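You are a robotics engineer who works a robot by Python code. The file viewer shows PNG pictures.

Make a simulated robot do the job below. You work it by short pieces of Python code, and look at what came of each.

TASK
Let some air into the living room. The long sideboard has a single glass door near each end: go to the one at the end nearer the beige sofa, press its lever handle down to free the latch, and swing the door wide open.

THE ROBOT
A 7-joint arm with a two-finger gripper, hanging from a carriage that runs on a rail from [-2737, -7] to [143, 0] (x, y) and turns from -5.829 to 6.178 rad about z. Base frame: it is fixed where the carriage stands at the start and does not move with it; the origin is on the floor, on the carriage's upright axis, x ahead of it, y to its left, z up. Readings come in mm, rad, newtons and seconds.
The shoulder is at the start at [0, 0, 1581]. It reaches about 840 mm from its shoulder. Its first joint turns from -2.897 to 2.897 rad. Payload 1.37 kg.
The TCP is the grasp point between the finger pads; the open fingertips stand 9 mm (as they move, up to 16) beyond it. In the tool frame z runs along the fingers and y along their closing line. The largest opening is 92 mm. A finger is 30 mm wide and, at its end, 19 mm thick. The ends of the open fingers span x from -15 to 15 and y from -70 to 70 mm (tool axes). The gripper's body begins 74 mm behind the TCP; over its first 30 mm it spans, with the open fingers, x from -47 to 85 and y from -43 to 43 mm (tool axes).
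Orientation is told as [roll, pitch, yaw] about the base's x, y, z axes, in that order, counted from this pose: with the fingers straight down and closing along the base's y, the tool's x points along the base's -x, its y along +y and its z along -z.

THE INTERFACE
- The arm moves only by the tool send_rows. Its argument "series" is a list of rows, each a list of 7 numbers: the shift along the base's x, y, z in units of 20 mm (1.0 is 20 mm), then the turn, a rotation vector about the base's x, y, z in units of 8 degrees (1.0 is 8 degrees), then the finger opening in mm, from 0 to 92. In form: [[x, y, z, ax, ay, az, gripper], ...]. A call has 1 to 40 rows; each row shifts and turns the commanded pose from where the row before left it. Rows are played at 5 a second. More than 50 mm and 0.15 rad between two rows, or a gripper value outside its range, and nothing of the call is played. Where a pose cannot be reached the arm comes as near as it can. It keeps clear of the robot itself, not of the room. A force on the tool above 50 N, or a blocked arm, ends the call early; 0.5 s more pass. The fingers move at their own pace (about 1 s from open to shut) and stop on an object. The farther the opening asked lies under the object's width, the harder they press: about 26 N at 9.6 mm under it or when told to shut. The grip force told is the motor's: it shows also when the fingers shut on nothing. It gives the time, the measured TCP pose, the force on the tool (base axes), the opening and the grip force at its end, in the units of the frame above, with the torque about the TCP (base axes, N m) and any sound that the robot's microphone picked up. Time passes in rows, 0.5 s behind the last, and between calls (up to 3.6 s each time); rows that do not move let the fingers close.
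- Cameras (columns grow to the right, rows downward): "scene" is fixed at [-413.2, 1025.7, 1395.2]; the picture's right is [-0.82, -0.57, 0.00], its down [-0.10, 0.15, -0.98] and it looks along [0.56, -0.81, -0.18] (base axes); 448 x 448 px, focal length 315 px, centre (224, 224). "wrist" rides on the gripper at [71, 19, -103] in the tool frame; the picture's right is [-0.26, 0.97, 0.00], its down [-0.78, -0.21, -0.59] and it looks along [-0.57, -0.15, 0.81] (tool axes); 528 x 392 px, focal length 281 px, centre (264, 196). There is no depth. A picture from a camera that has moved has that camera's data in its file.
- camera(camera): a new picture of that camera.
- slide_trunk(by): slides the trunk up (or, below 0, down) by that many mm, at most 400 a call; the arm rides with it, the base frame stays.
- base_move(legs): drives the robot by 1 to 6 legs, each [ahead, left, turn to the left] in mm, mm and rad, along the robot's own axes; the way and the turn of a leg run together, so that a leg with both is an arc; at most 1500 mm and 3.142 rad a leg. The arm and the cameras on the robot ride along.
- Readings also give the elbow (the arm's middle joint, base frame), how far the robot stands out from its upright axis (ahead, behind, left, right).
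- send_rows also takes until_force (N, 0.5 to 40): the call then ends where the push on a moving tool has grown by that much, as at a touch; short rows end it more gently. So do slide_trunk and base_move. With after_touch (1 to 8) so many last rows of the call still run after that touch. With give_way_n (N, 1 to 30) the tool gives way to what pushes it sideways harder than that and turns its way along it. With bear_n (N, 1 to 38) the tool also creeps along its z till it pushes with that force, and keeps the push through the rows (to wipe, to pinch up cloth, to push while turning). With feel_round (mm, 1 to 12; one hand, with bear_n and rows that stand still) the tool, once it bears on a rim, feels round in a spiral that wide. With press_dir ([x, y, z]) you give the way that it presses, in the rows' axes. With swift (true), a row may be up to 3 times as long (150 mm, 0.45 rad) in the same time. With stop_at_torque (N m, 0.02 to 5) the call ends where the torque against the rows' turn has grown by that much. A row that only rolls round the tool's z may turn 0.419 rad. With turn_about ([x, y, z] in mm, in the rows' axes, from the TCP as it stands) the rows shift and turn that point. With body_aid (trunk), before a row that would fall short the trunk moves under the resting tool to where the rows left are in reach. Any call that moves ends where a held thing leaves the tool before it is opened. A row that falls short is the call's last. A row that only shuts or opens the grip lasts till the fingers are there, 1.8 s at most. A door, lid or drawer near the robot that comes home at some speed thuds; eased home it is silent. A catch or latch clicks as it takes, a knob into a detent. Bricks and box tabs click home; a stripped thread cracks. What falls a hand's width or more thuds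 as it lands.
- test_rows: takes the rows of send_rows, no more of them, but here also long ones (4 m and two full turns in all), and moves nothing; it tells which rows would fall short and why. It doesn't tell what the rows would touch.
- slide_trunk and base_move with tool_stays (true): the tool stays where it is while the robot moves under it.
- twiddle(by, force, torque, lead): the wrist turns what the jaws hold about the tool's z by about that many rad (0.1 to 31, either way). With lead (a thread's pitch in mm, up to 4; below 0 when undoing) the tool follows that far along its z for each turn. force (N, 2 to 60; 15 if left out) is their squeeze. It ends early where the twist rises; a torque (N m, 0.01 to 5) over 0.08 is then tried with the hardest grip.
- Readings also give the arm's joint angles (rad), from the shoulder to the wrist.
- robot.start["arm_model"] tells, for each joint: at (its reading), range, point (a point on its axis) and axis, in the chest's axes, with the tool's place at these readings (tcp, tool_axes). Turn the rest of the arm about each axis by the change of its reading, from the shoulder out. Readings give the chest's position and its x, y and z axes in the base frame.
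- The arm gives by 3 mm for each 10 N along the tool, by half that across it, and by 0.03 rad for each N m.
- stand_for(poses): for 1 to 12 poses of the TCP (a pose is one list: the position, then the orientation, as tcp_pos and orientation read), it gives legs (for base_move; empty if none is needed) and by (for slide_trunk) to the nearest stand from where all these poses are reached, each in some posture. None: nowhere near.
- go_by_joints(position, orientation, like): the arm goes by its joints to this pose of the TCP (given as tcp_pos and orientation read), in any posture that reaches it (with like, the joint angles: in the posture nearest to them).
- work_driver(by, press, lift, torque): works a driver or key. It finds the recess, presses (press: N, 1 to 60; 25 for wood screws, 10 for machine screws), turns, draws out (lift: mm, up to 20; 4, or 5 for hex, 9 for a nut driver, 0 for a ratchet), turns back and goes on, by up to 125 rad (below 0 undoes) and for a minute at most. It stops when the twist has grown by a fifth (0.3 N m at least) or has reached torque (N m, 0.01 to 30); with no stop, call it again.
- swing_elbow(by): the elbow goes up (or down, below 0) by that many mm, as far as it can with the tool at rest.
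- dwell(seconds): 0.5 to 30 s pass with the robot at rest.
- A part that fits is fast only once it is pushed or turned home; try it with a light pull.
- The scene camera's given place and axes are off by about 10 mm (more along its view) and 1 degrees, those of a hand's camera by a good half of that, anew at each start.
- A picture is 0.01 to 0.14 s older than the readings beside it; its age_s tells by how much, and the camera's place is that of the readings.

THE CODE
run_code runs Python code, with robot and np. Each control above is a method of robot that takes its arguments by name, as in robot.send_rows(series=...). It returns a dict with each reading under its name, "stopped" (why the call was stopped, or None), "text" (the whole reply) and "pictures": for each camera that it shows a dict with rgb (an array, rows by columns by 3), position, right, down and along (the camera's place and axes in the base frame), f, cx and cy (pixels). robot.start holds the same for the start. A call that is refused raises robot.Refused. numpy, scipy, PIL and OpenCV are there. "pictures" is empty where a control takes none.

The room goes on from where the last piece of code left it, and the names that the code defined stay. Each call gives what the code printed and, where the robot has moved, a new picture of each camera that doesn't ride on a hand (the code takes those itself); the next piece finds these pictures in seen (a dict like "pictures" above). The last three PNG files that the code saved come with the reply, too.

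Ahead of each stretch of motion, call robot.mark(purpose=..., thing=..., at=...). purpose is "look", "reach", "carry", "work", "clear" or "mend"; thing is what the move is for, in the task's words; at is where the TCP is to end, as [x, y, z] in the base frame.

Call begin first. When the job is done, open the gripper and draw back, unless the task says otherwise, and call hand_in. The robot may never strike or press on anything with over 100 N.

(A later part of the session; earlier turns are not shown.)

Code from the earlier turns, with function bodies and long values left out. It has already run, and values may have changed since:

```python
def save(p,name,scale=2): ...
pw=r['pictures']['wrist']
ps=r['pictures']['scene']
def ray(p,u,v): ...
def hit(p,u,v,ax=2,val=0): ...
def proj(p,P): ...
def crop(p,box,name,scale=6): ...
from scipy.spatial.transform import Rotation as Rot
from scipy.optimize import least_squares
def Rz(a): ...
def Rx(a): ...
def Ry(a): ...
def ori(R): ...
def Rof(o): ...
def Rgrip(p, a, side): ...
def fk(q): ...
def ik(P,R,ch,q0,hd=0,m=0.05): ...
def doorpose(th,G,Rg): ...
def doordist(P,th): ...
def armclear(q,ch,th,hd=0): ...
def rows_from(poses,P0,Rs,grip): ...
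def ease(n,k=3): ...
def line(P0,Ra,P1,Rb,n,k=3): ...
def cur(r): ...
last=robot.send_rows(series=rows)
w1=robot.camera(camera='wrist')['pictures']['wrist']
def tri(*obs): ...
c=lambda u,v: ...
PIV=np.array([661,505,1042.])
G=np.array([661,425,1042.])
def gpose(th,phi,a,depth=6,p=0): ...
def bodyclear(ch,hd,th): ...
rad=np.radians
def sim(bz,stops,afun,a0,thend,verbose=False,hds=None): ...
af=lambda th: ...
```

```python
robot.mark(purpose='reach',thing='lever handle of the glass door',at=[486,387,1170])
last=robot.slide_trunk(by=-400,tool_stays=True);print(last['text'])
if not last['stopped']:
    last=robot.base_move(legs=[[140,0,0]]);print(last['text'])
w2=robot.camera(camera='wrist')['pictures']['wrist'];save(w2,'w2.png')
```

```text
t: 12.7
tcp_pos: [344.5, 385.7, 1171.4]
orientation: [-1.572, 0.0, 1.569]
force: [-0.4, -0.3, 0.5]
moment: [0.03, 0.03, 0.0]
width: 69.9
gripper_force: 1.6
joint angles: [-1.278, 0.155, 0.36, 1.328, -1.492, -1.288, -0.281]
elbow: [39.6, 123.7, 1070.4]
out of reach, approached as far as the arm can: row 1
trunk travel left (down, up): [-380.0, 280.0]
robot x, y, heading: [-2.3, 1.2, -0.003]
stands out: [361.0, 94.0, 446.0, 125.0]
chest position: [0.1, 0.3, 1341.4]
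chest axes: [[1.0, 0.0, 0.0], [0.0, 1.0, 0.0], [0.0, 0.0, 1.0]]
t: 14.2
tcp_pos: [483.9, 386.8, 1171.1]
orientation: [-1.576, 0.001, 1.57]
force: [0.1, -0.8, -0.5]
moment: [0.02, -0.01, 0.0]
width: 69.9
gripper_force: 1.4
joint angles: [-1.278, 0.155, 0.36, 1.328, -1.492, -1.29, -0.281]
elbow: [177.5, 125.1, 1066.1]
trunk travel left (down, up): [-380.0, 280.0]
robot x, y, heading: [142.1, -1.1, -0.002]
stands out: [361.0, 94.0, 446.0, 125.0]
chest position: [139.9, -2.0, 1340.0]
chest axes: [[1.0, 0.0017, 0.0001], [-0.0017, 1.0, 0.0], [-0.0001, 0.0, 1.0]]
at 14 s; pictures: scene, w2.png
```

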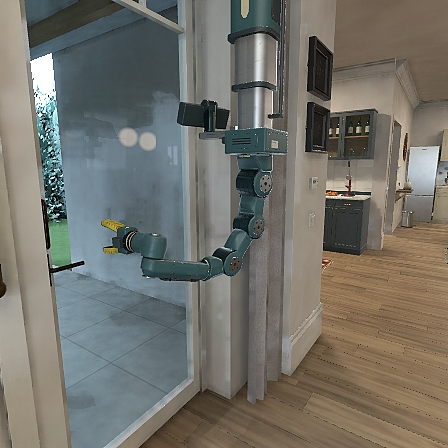

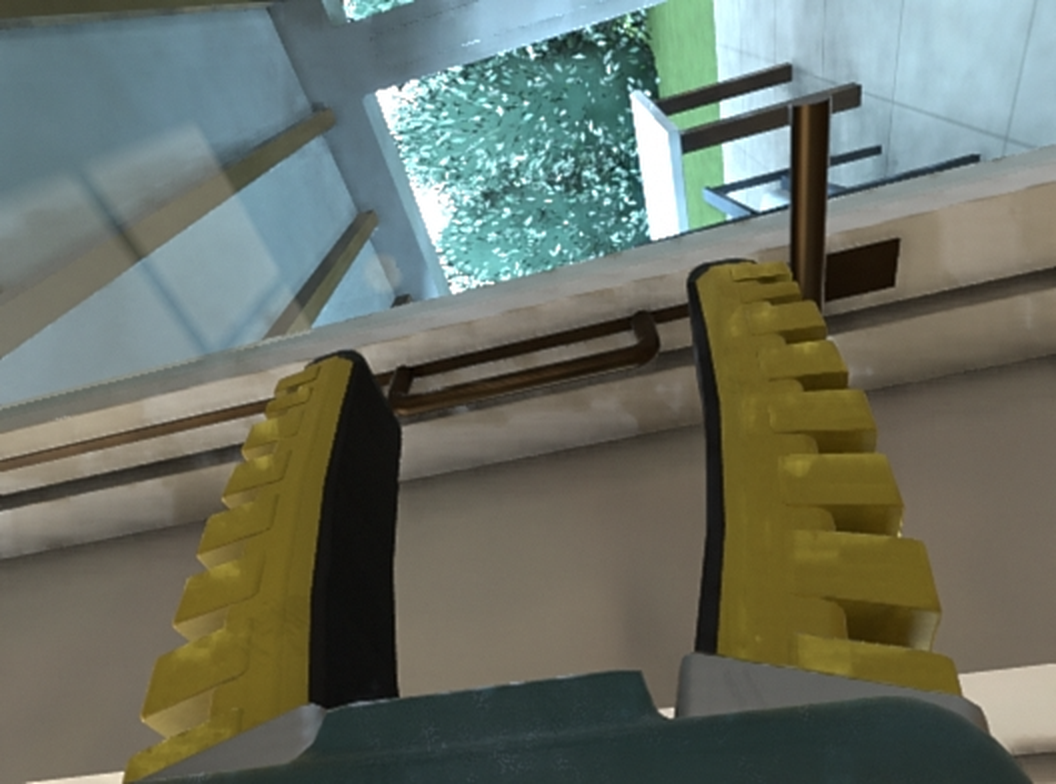

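```python
print(robot.test_rows(series=[[0,0,1,0,0,0,70]]*9)['text'])
crop(w2,(360,30,480,170),'c0.png',8)
print('tip',tri((w1,*c(478,138)),(w2,810/2,103/2)),tri((ps,675/8,170+742/8),(w1,*c(478,138)),(w2,810/2,103/2)))
print('plate',tri((w1,*c(813,573)),(w2,900/2,237/2)),tri((w1,*c(810,728)),(w2,895/2,286/2)))
pt=dict(w2);P,R=cur(last)
for k in('right','down','along'):pt[k]=R.T@w2[k]
pt['position']=R.T@(w2['position']-P);print(pt['position'])
for uv,x in [((400,430),-15),((358,355),-15),((320,520),15),((350,365),15),((310,700),15),((397,690),-15),((722,520),15),((697,280),15),((718,650),15)]:
    print(uv,hit(pt,uv[0]/2,uv[1]/2,0,x))
```

```text
every row is in reach
tip (array([ 650.35,  388.39, 1045.51]), [0.9, 0.9]) (array([ 656.03,  389.74, 1042.97]), [1.3, 1.2, 1.2])
plate (array([698.42, 488.71, 974.67]), [0.3, 0.3]) (array([694.11, 518.28, 976.43]), [0.3, 0.3])
[  70.46   18.83 -103.04]
(400, 430) [-15.   -39.82  13.52]
(358, 355) [-15.   -64.79  61.65]
(320, 520) [ 15.   -28.75 -45.58]
(350, 365) [ 15.   -36.38   0.14]
(310, 700) [ 15.   -21.04 -73.  ]
(397, 690) [-15.   -26.62 -57.17]
(722, 520) [ 15.    27.6  -58.59]
(697, 280) [15.   39.13  0.72]
(718, 650) [ 15.    22.99 -73.84]
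at 14 s; pictures: scene, c0.png
```

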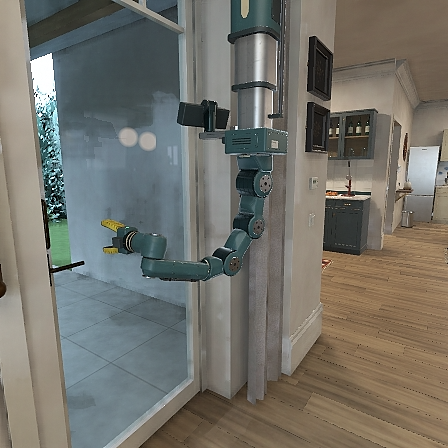

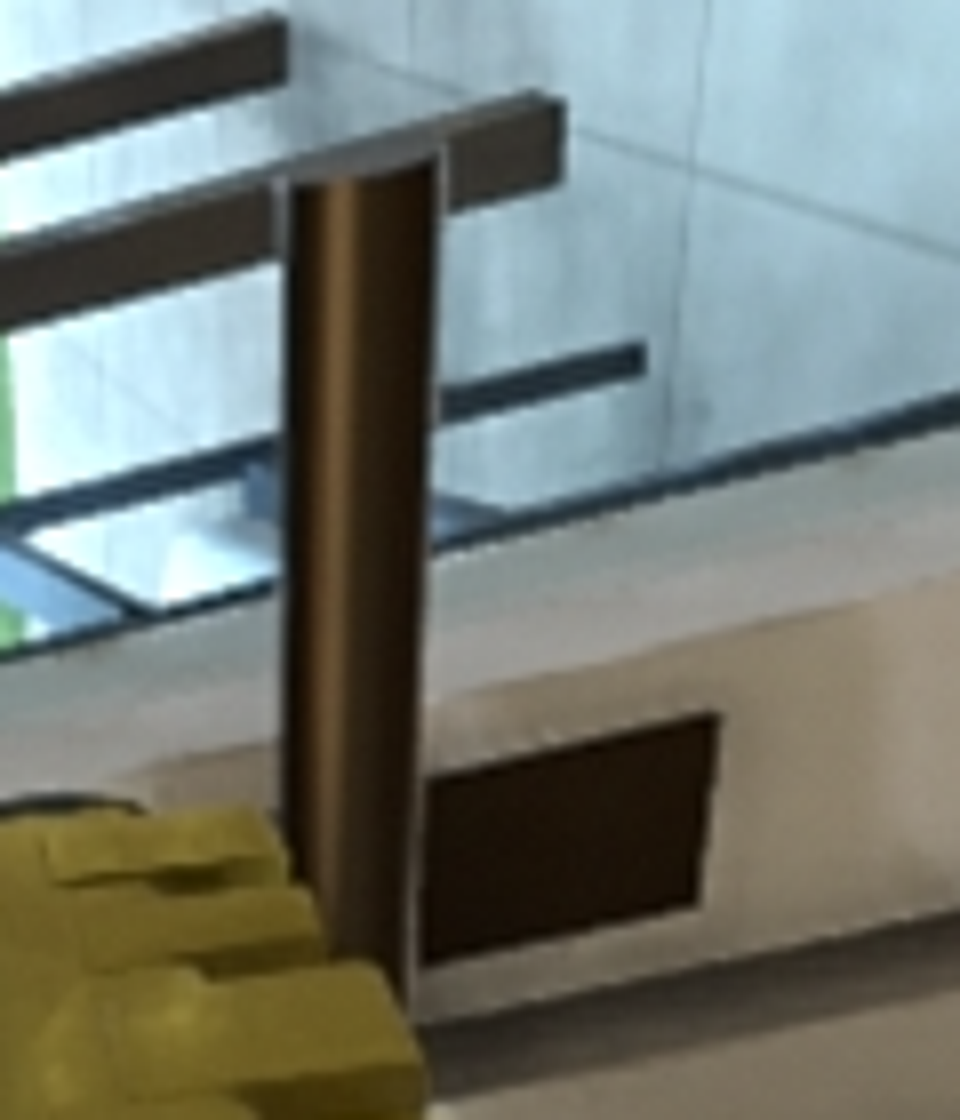

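```python
robot.mark(purpose='reach',thing='lever handle of the glass door',at=[484,387,1026])
last=robot.slide_trunk(by=-145);print(last['text'])
w3=robot.camera(camera='wrist')['pictures']['wrist'];save(w3,'w3.png')
crop(w3,(215,45,355,185),'c0.png',8)
```

```text
t: 16.6
tcp_pos: [483.1, 386.5, 1028.2]
orientation: [-1.576, -0.001, 1.57]
force: [0.5, -0.8, -0.3]
moment: [0.01, 0.01, 0.0]
width: 69.9
gripper_force: 1.5
joint angles: [-1.278, 0.159, 0.354, 1.332, -1.492, -1.29, -0.284]
elbow: [178.2, 126.5, 922.3]
trunk travel left (down, up): [-235.0, 425.0]
robot x, y, heading: [142.4, -1.1, -0.002]
stands out: [361.0, 94.0, 446.0, 125.0]
chest position: [139.3, -0.7, 1195.6]
chest axes: [[1.0, 0.0017, 0.0], [-0.0017, 1.0, 0.0], [0.0, 0.0, 1.0]]
at 17 s; pictures: scene, w3.png, c0.png
```

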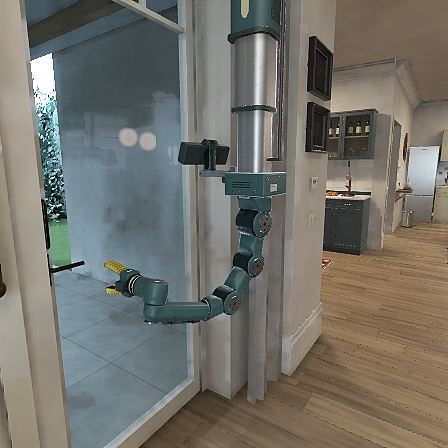

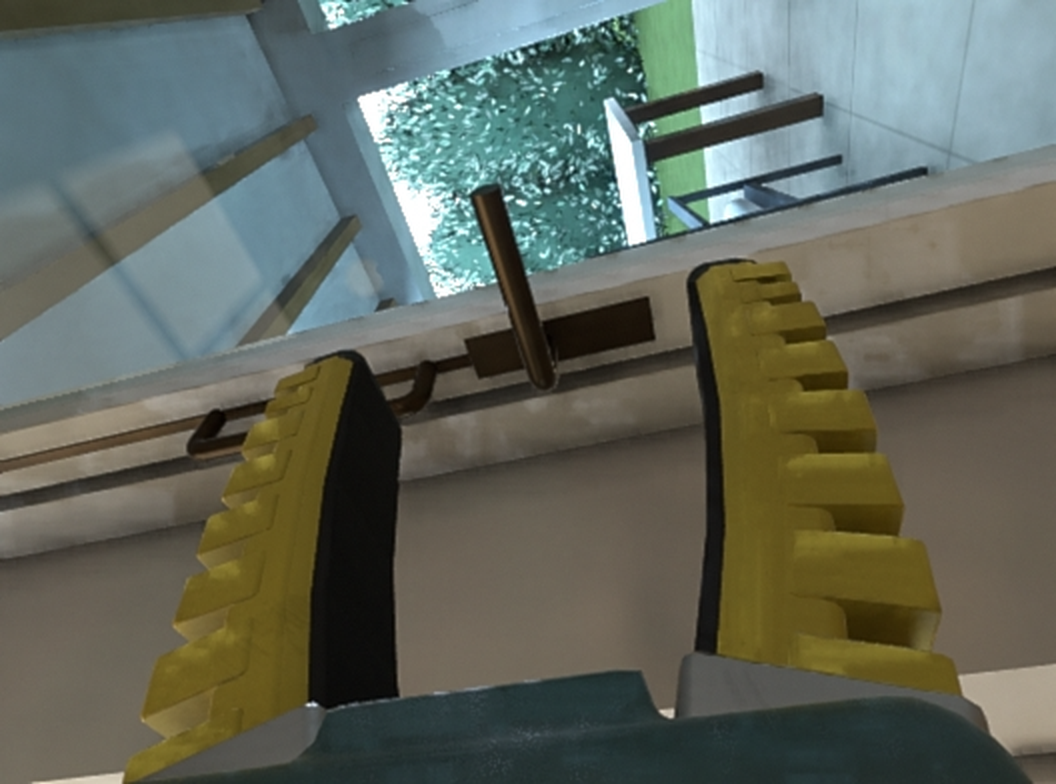

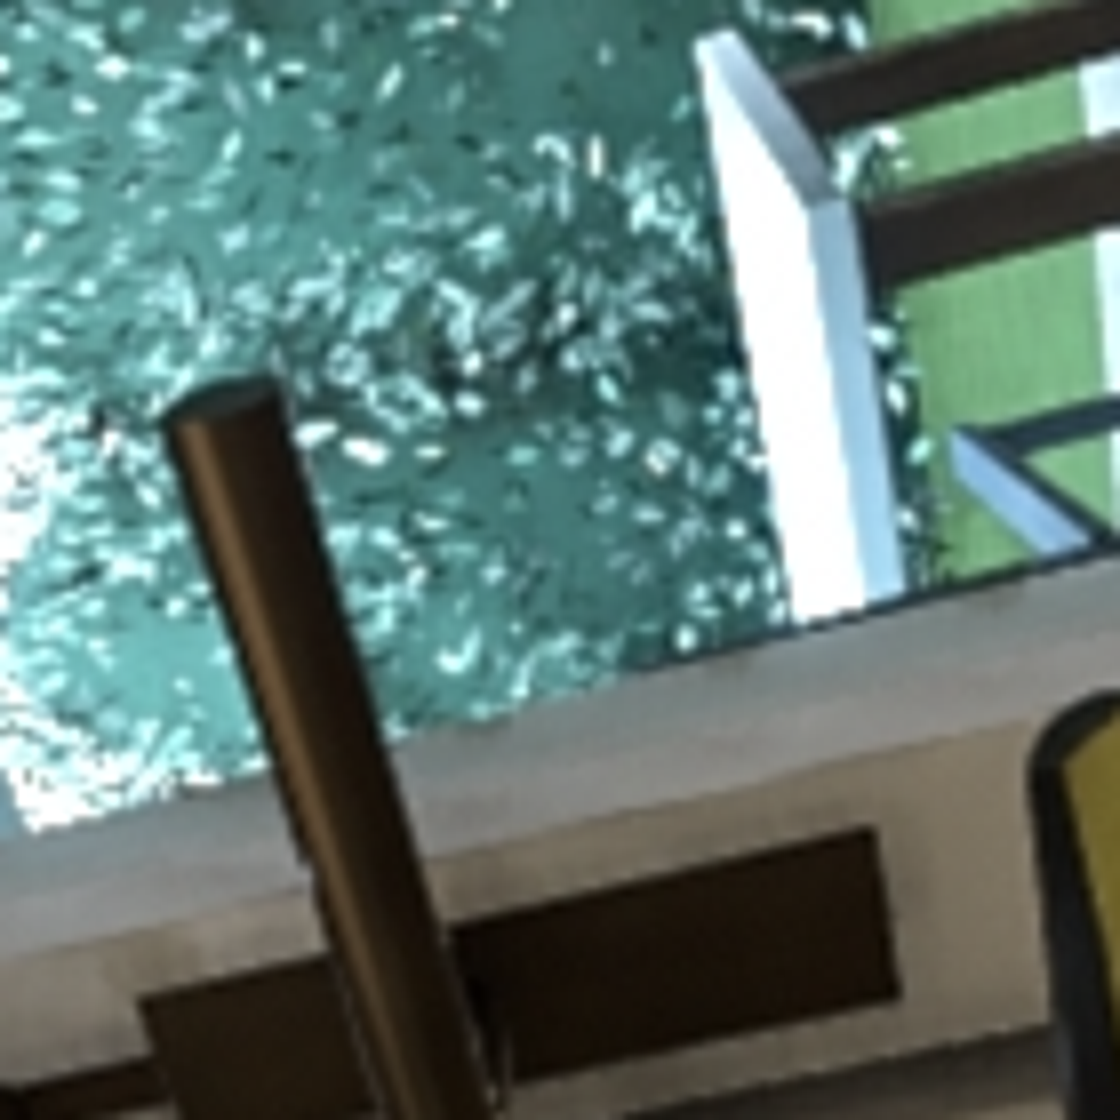

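```python
c2=lambda u,v:(360+u/8,30+v/8);c3=lambda u,v:(215+u/8,45+v/8)
print('tip',tri((w1,*c(478,138)),(w2,*c2(363,165)),(w3,*c3(220,400))))
print('plate',tri((w1,*c(813,573)),(w2,*c2(722,710)),(w3,*c3(873,825))),tri((w1,*c(810,728)),(w2,*c2(700,903)),(w3,*c3(900,995))))
print('plate top',tri((w1,*c(197,733)),(w3,*c3(137,998))),tri((w1,*c(217,875)),(w3,478/2,377/2)))
print('corner',tri((w1,*c(510,805)),(w3,544/2,376/2)))
crop(w3,(225,140,335,210),'c0.png',9)
for uv in [(600,685),(600,755),(600,815)]:
    print(hit(w3,*c3(*uv),1,476))
```

```text
tip (array([ 643.38,  385.48, 1047.88]), [1.4, 1.3, 2.1])
plate (array([691.83, 484.82, 978.15]), [1.5, 0.8, 2.1]) (array([691.52, 515.72, 978.22]), [1.4, 0.8, 2.0])
plate top (array([ 691.26,  483.97, 1096.7 ]), [1.8, 1.8]) (array([ 690.93,  514.27, 1097.09]), [2.1, 2.1])
corner (array([ 649.48,  496.79, 1047.78]), [1.8, 1.8])
[ 752.53  476.   1015.58]
[ 724.9   476.   1017.57]
[ 703.56  476.   1019.12]
at 17 s; pictures: c0.png
```

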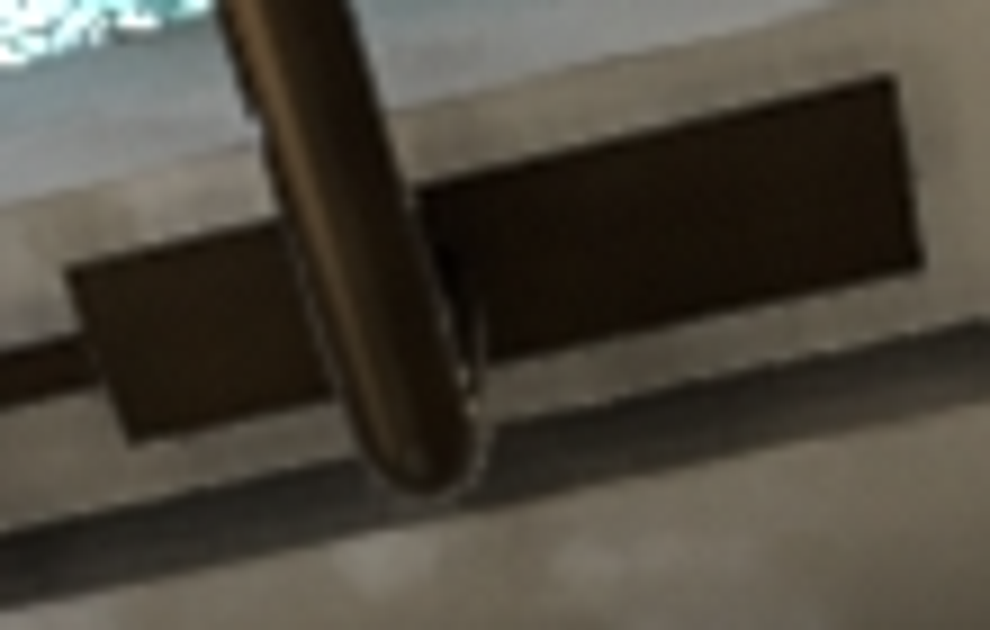

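```python
c4=lambda u,v:(225+u/9,140+v/9)
obs={'tip':[(w1,*c(478,138)),(w2,*c2(363,165)),(w3,*c3(220,400)),(ps,675/8,170+742/8)],
'p1':[(w1,*c(813,573)),(w2,*c2(722,710)),(w3,*c4(893,73)),(ps,415/8,170+925/8)],
'p2':[(w1,*c(810,728)),(w2,*c2(700,903)),(w3,*c4(923,266))],
'p3':[(w1,*c(197,733)),(w3,*c4(63,268)),(ps,387/8,170+672/8)],
'p4':[(w1,*c(217,875)),(w3,*c4(128,443))],
'corner':[(w1,*c(510,805)),(w3,*c4(423,443))],
'leg1':[(w1,*c(733,190)),(w2,*c2(290,80)),(w3,763/2,86/2)],
'leg2':[(w1,845/2,100/2),(w2,*c2(563,182)),(w3,823/2,115/2)],
'tab':[(w1,*c(108,240)),(w2,631/2,93/2),(w3,*c3(695,42))]}
names=list(obs)
def adj(p,x):
    C=np.array([p['right'],p['down'],p['along']]).T
    C2=C@Rot.from_rotvec(x[:3]).as_matrix();q=dict(p);q['right'],q['down'],q['along']=C2.T;q['position']=p['position']+C@x[3:6];return q
def f(x):
    r=[*(x[:3]/0.007),*(x[3:6]/4),*(x[6:9]/0.012),*(x[9:12]/8)]
    for i,n in enumerate(names):
        for p,u,v in obs[n]:
            q=adj(p,x[6:12] if p is ps else x[:6]);r+=list((np.array(proj(q,x[12+3*i:15+3*i]))-[u,v])/0.6)
    return np.array(r)
x0=np.r_[np.zeros(12),np.concatenate([tri(*obs[n])[0] for n in names])]
r=least_squares(f,x0,x_scale='jac');XB=r.x
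print(np.degrees(XB[:3]),XB[3:6],np.degrees(XB[6:9]),XB[9:12],np.abs(r.fun).max())
for i,n in enumerate(names):print(n,XB[12+3*i:15+3*i])
for n,(u,v) in dict(doorL=(315,398),doorR=(682,316),jambR=(700,305),revL=(255,338)).items(): print('w',n,hit(adj(pw,XB[:6]),u/2,v/2))
for n,(u,v) in dict(hingebot=(603,1177),doorbot=(430,1335),jamb=(620,1168),reveal=(692,1197)).items(): print(n,hit(adj(ps,XB[6:12]),u/3,v/3))
```

```text
[-0.05  0.04 -1.03] [0.43 0.41 0.35] [ 0.26  0.36 -0.13] [ 1.87 -1.34  1.62] 2.56440296793019
tip [ 644.33  384.81 1049.72]
p1 [693.56 482.98 978.84]
p2 [692.32 513.41 978.72]
p3 [ 692.74  484.78 1097.88]
p4 [ 690.48  514.68 1097.51]
corner [ 647.81  495.92 1048.33]
leg1 [3611.85 1024.9    -2.83]
leg2 [2841.06 1013.81   11.89]
tab [3610.73  885.83  794.19]
w doorL [ 713.22 -357.98    0.  ]
w doorR [700.66 538.46   0.  ]
w jambR [682.82 578.84   0.  ]
w revL [ 523.17 -412.15    0.  ]
hingebot [ 697.08 -363.61    0.  ]
doorbot [702.09 104.85   0.  ]
jamb [ 684.15 -405.64    0.  ]
reveal [ 510.73 -420.6     0.  ]
at 17 s; pictures: none, as the robot has not moved
```

```python
PIV=np.array([646,498,1049.]);G=np.array([646,420,1049.]);H=np.array([700,-365,0.])
a0=rad(-10);DEP=10
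P0,Ra=cur(last);P1,R1=gpose(0,0,a0,DEP)
n=10;poses=line(P0,Ra,P1,R1,n)
ts=ease(n)
poses=[(np.array([p[0],*(P0[1:]+(P1[1:]-P0[1:])*(1-(1-t)**2))]),r) for (p,r),t in zip(poses,ts)]
rows=rows_from(poses,P0,Ra,np.linspace(66,46,n))
more=[gpose(0,f,a0,DEP) for f in np.linspace(0.1,0.9,9)]+[gpose(rad(t),np.interp(t,[4,12],[0.9,0]),a0,DEP) for t in np.arange(1.2,22,1.2)]
tr=robot.test_rows(series=rows+rows_from(more,P1,R1,46))['text'];print(tr)
if 'every row' in tr:
    robot.mark(purpose='reach',thing='lever handle of the glass door',at=P1.tolist())
    last=robot.send_rows(series=rows);print(last['text'])
    w4=robot.camera(camera='wrist')['pictures']['wrist'];save(w4,'w4.png')
    print(P1,[np.array(proj(adj(w4,XB[:6]),X))*2 for X in ([646,385,1049],PIV,G)])
```

```text
every row is in reach
t: 18.9
tcp_pos: [658.2, 418.5, 1046.8]
orientation: [-1.572, 0.0, 1.398]
force: [0.2, -0.3, 0.8]
moment: [0.0, 0.01, 0.0]
width: 47.3
gripper_force: 2.2
joint angles: [-0.991, 0.778, 0.134, 0.67, -1.567, -1.164, -0.016]
elbow: [278.8, 212.7, 1018.0]
joints allow a turn about the tool's z of: [2.967, -3.142]
trunk travel left (down, up): [-235.0, 425.0]
robot x, y, heading: [142.4, -1.1, -0.002]
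stands out: [538.0, 94.0, 497.0, 125.0]
chest position: [139.4, -0.7, 1195.6]
chest axes: [[1.0, 0.0017, 0.0], [-0.0017, 1.0, 0.0], [0.0, 0.0, 1.0]]
[ 655.85  418.26 1049.  ] [array([464.42, 251.45]), array([585.04, 664.39]), array([512.24, 415.15])]
at 19 s; pictures: scene, w4.png
```

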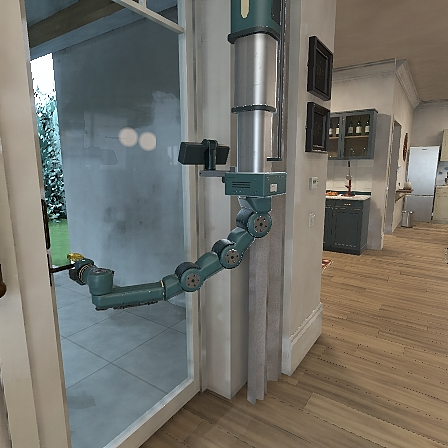

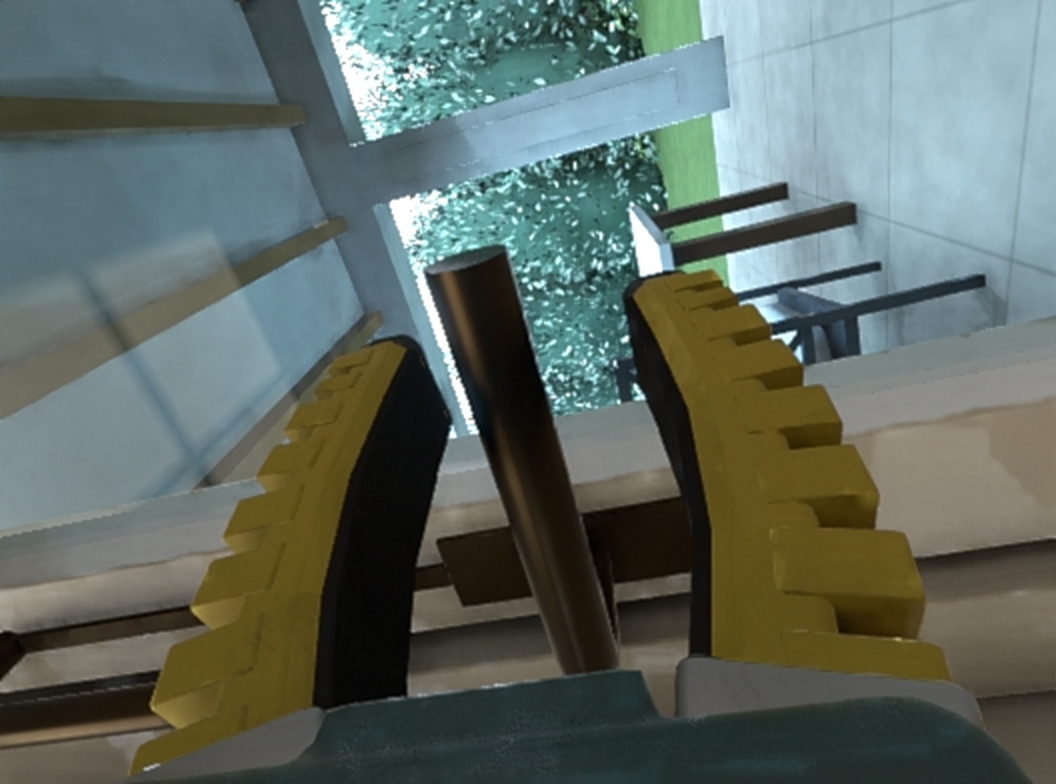

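```python
obs['tip'].append((w4,465/2,259/2));obs['p3'].append((w4,436/2,540/2));obs['p4'].append((w4,462/2,606/2));obs['leg1'].append((w4,788/2,197/2));obs['leg2'].append((w4,857/2,222/2))
r=least_squares(f,XB,x_scale='jac') if callable(f) else None
XB=r.x
print(np.degrees(XB[:3]),XB[3:6],np.abs(r.fun).max())
for i,n in enumerate(names):print(n,XB[12+3*i:15+3*i])
tip=XB[12:15]
if abs(tip[0]-646)<7:
    robot.mark(purpose='reach',thing='lever handle of the glass door',at=[658,418,1049])
    last=robot.send_rows(series=[[0,0,0.08,0,0,0,30],[0,0,0,0,0,0,0],[0,0,0,0,0,0,0]]);print(last['text'])
    w5=robot.camera(camera='wrist')['pictures']['wrist'];save(w5,'w5.png')
```

```text
[-0.1   0.23 -0.91] [ 0.73 -0.49  3.68] 2.256915893588502
tip [ 647.45  386.81 1048.58]
p1 [696.01 484.9  977.64]
p2 [694.61 515.27 977.55]
p3 [ 695.18  486.6  1096.54]
p4 [ 693.42  516.74 1096.06]
corner [ 650.07  497.48 1047.23]
leg1 [3610.09 1032.05  -15.85]
leg2 [2814.98 1012.77   11.19]
tab [3608.3   892.92  783.12]
t: 20.0
tcp_pos: [657.8, 418.3, 1048.7]
orientation: [-1.574, 0.002, 1.399]
force: [3.0, -1.8, 0.8]
mean force: [2.19, -0.67, 0.73]
moment: [-0.04, 0.05, 0.03]
width: 2.5
gripper_force: 20.8
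joint angles: [-0.99, 0.78, 0.136, 0.672, -1.564, -1.162, -0.021]
elbow: [278.8, 212.7, 1018.0]
joints allow a turn about the tool's z of: [2.967, -3.142]
trunk travel left (down, up): [-235.0, 425.0]
robot x, y, heading: [142.5, -1.1, -0.002]
stands out: [536.0, 94.0, 498.0, 125.0]
chest position: [139.8, -0.8, 1195.6]
chest axes: [[1.0, 0.0016, 0.0004], [-0.0016, 1.0, -0.0001], [-0.0004, 0.0001, 1.0]]
at 20 s; pictures: scene, w5.png
```

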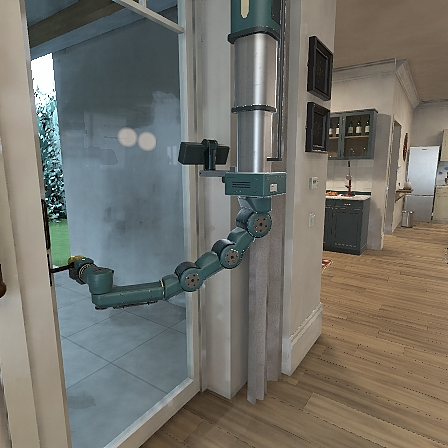

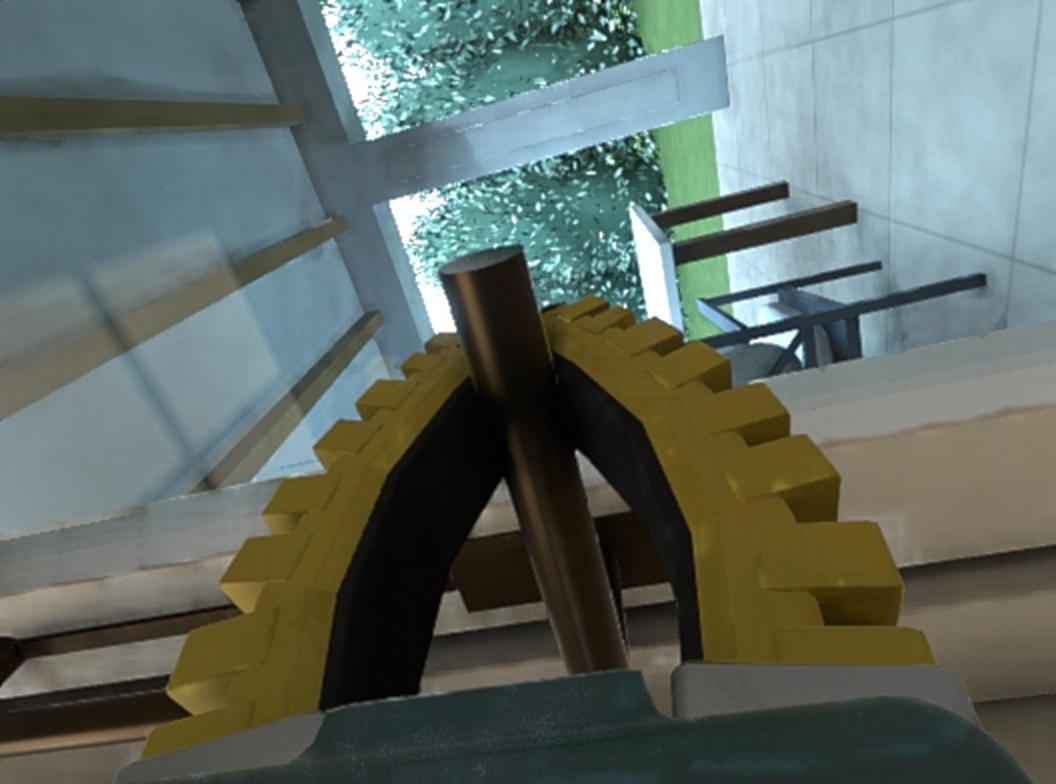

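```python
PIV=np.array([648.5,500,1048.]);Pg,Rg=cur(last)
def lever(phi): return PIV+Rx(phi)@(Pg-PIV),Rx(phi)@Rg
poses=[lever(f_) for f_ in np.linspace(0.07,0.7,10)]
robot.mark(purpose='work',thing='lever handle of the glass door',at=poses[-1][0].tolist())
last=robot.send_rows(series=rows_from(poses,Pg,Rg,0),until_force=24);print(last['text'],poses[-1][0])
w6=robot.camera(camera='wrist')['pictures']['wrist'];save(w6,'w6.png')
```

```text
t: 22.7
tcp_pos: [657.5, 436.9, 997.5]
orientation: [-1.427, -0.683, 1.342]
force: [0.4, -1.2, 3.5]
moment: [-0.02, 0.05, 0.02]
width: 0.1
gripper_force: 21.1
joint angles: [-1.011, 0.869, 0.017, 0.592, -1.489, -1.141, 0.738]
elbow: [279.9, 223.1, 1023.8]
joints allow a turn about the tool's z of: [2.269, -3.84]
trunk travel left (down, up): [-235.0, 425.0]
robot x, y, heading: [142.4, -1.1, -0.002]
stands out: [536.0, 94.0, 507.0, 125.0]
chest position: [139.7, -0.7, 1195.6]
chest axes: [[1.0, 0.0017, 0.0004], [-0.0017, 1.0, 0.0], [-0.0004, 0.0, 1.0]]
heard: thud [657.8  437.06 995.9 ]
at 23 s; pictures: scene, w6.png
```

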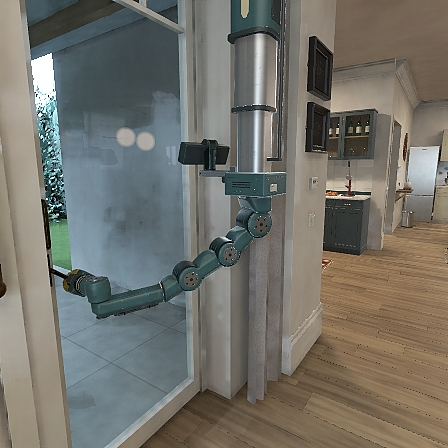

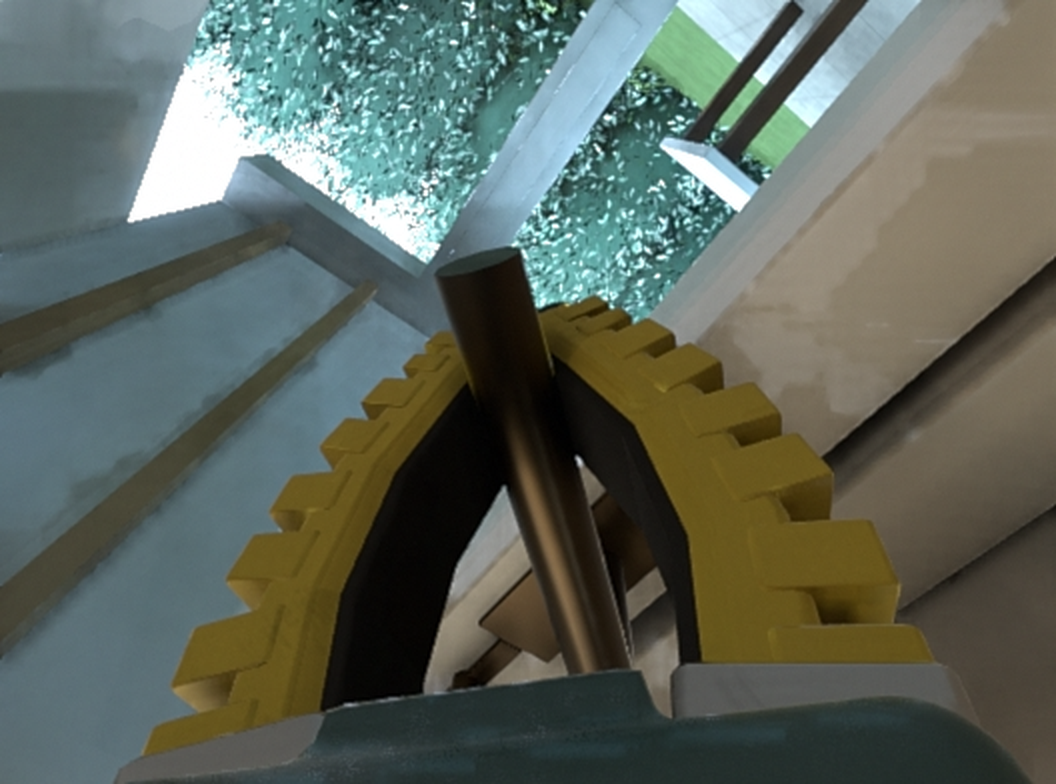

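```python
def dpose(th,phi,da=0):
    # da: swivel of the hand about the closing line through the held point
    Gc=Pg-11*Rg[:,2]
    R=Rz(da)@Rg;P=Gc+11*R[:,2]
    return doorpose(th,PIV+Rx(phi)@(P-PIV),Rx(phi)@R)
poses=[dpose(rad(t),0.7) for t in np.linspace(0.4,4,10)]
robot.mark(purpose='work',thing='glass door',at=poses[-1][0].tolist())
last=robot.send_rows(series=rows_from(poses,*dpose(0,0.7),0),until_force=18);print(last['text'],poses[-1][0])
w7=robot.camera(camera='wrist')['pictures']['wrist'];save(w7,'w7.png')
```

```text
t: 25.4
tcp_pos: [600.5, 431.5, 997.4]
orientation: [-1.424, -0.691, 1.412]
force: [-0.1, -2.0, 3.3]
moment: [-0.04, 0.02, 0.01]
width: 0.1
gripper_force: 20.5
joint angles: [-1.093, 0.59, 0.152, 0.908, -1.414, -1.173, 0.562]
elbow: [241.9, 194.8, 976.2]
joints allow a turn about the tool's z of: [2.443, -3.665]
trunk travel left (down, up): [-235.0, 425.0]
robot x, y, heading: [142.4, -1.1, -0.002]
stands out: [480.0, 94.0, 496.0, 125.0]
chest position: [139.4, -0.8, 1195.6]
chest axes: [[1.0, 0.0017, 0.0], [-0.0017, 1.0, -0.0001], [0.0, 0.0001, 1.0]] [601.95 432.16 995.9 ]
at 25 s; pictures: scene, w7.png
```

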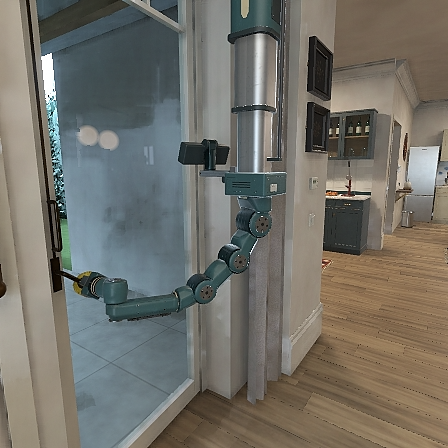

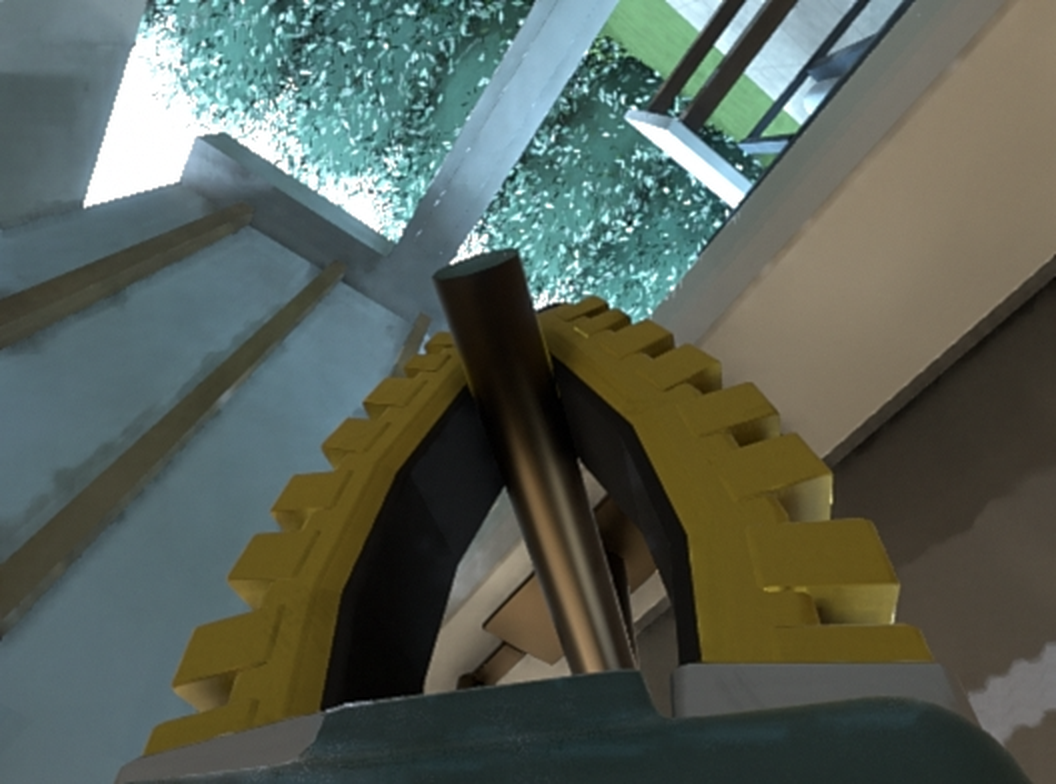

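```python
ths=4+16*ease(14)
poses=[dpose(rad(t),np.interp(t,[4,17],[0.7,0.0])) for t in ths]
rows=rows_from(poses,*dpose(rad(4),0.7),0)
tr=robot.test_rows(series=rows)['text'];print(tr)
if 'every row' in tr:
    robot.mark(purpose='work',thing='glass door',at=poses[-1][0].tolist())
    last=robot.send_rows(series=rows);print(last['text'],poses[-1][0])
    w8=robot.camera(camera='wrist')['pictures']['wrist'];save(w8,'w8.png')
```

```text
every row is in reach
t: 28.2
tcp_pos: [400.2, 360.0, 1048.7]
orientation: [-1.567, 0.001, 1.733]
force: [0.2, -0.6, -1.2]
moment: [-0.01, -0.04, 0.04]
width: 0.1
gripper_force: 16.2
joint angles: [-1.466, -0.108, 0.469, 1.63, -1.456, -1.328, -0.436]
elbow: [146.6, 71.5, 906.7]
joints allow a turn about the tool's z of: [3.491, -2.618]
trunk travel left (down, up): [-235.0, 425.0]
robot x, y, heading: [142.4, -1.1, -0.002]
stands out: [297.0, 94.0, 393.0, 125.0]
chest position: [139.2, -0.9, 1195.6]
chest axes: [[1.0, 0.0017, -0.0001], [-0.0017, 1.0, -0.0002], [0.0001, 0.0002, 1.0]]
stopped in row 13: the held thing left the tool; the commanded pose is now the measured one [ 392.44  356.63 1048.7 ]
at 28 s; pictures: scene, w8.png
```

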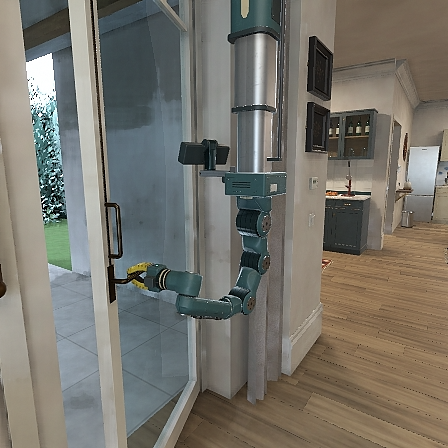

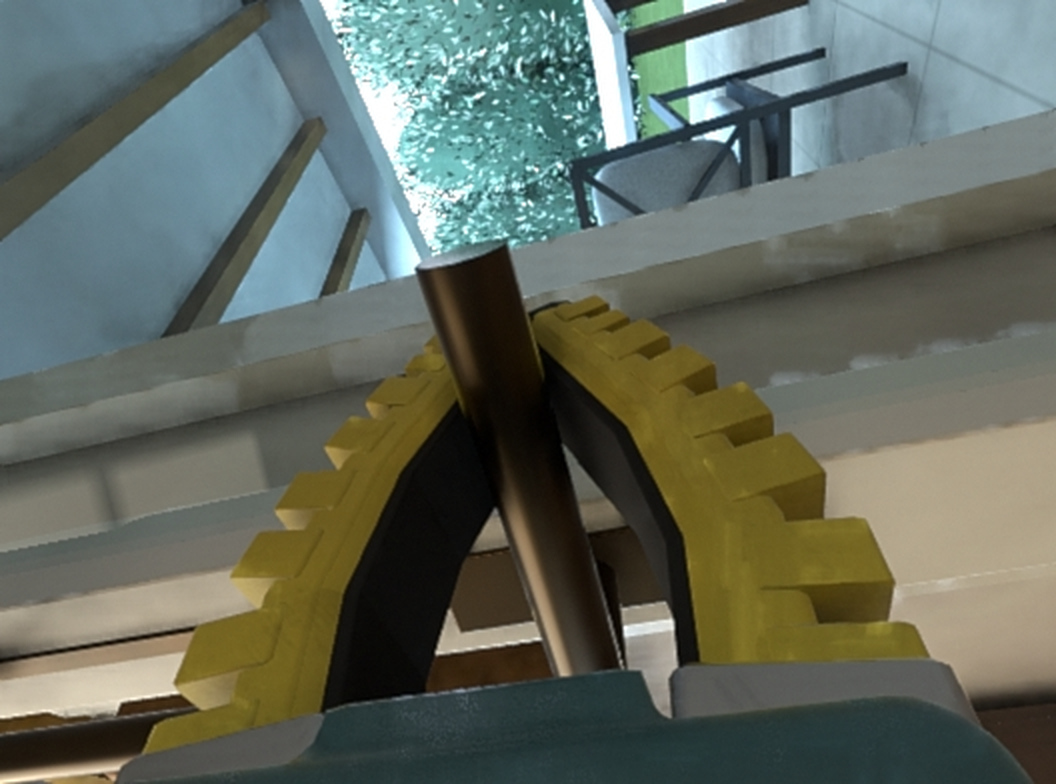

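```python
s8=seen['scene'];save(s8,'s8.png',3)
def tipest(w,e1,e2,D):
    q=adj(w,XB[:6]);o,d1=ray(q,e1[0]/2,e1[1]/2);_,d2=ray(q,e2[0]/2,e2[1]/2)
    h1=d1/np.hypot(*d1[:2]);h2=d2/np.hypot(*d2[:2]);t=D/abs(h1[2]-h2[2]);return o+t*(h1+h2)/2
for D in (15,16):
    print(D,tipest(w4,(425,270),(506,248),D),tipest(w5,(440,270),(522,250),D),tipest(w8,(416,268),(508,243),D))
tip0=XB[12:15]
for D in (15,16):
    t5=tipest(w5,(440,270),(522,250),D);t8=tipest(w8,(416,268),(508,243),D);P,R=cur(last)
    print('tool',Rg.T@(t5-Pg),R.T@(t8-P),'rad',np.linalg.norm((t5-H)[:2]),np.linalg.norm((t8-H)[:2]))
```

```text
15 [ 644.3   386.28 1047.9 ] [ 646.19  386.48 1048.47] [ 388.31  318.06 1046.55]
16 [ 650.82  387.53 1049.3 ] [ 652.69  387.79 1049.7 ] [ 393.39  320.97 1047.79]
tool [33.34  0.28 -6.  ] [ 39.47   2.26 -18.5 ] rad 753.4010966650943 750.8150165313782
tool [30.94 -0.94  0.19] [ 37.42   0.99 -13.02] rad 754.2728372956 751.3703107299455
at 28 s; pictures: s8.png
```

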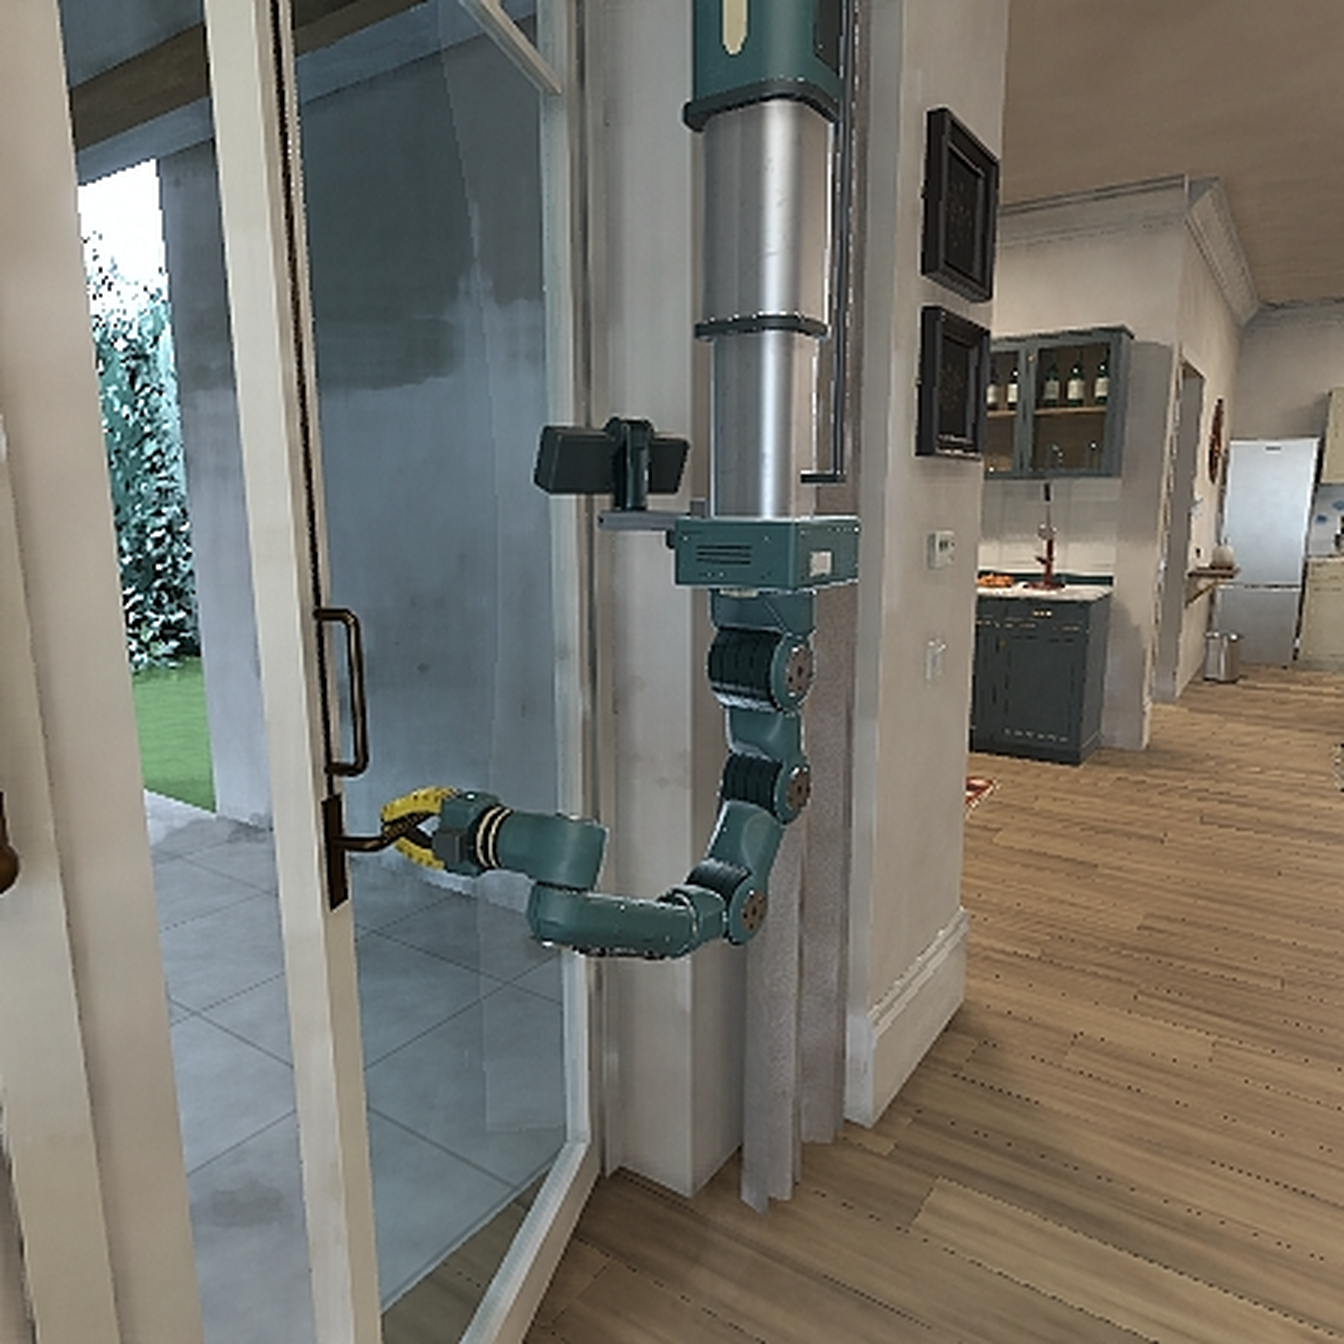

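```python
robot.mark(purpose='work',thing='glass door',at=last['tcp_pos'])
last=robot.base_move(legs=[[-380,0,0]],tool_stays=True);print(last['text'])
w9=robot.camera(camera='wrist')['pictures']['wrist'];save(w9,'w9.png')
```

```text
t: 36.4
tcp_pos: [400.9, 359.7, 1049.1]
orientation: [-1.569, 0.0, 1.731]
force: [0.6, -0.5, 0.3]
moment: [0.01, 0.04, -0.02]
width: 0.1
gripper_force: 16.2
joint angles: [-0.672, 0.712, 0.145, 0.787, -1.435, -0.515, -0.154]
elbow: [-49.6, 149.3, 1002.2]
trunk travel left (down, up): [-235.0, 425.0]
robot x, y, heading: [-239.5, -3.6, -0.005]
stands out: [659.0, 94.0, 393.0, 125.0]
chest position: [-240.6, -0.4, 1196.5]
chest axes: [[1.0, 0.0002, 0.0001], [-0.0002, 1.0, 0.0], [-0.0001, 0.0, 1.0]]
at 36 s; pictures: scene, w9.png
```

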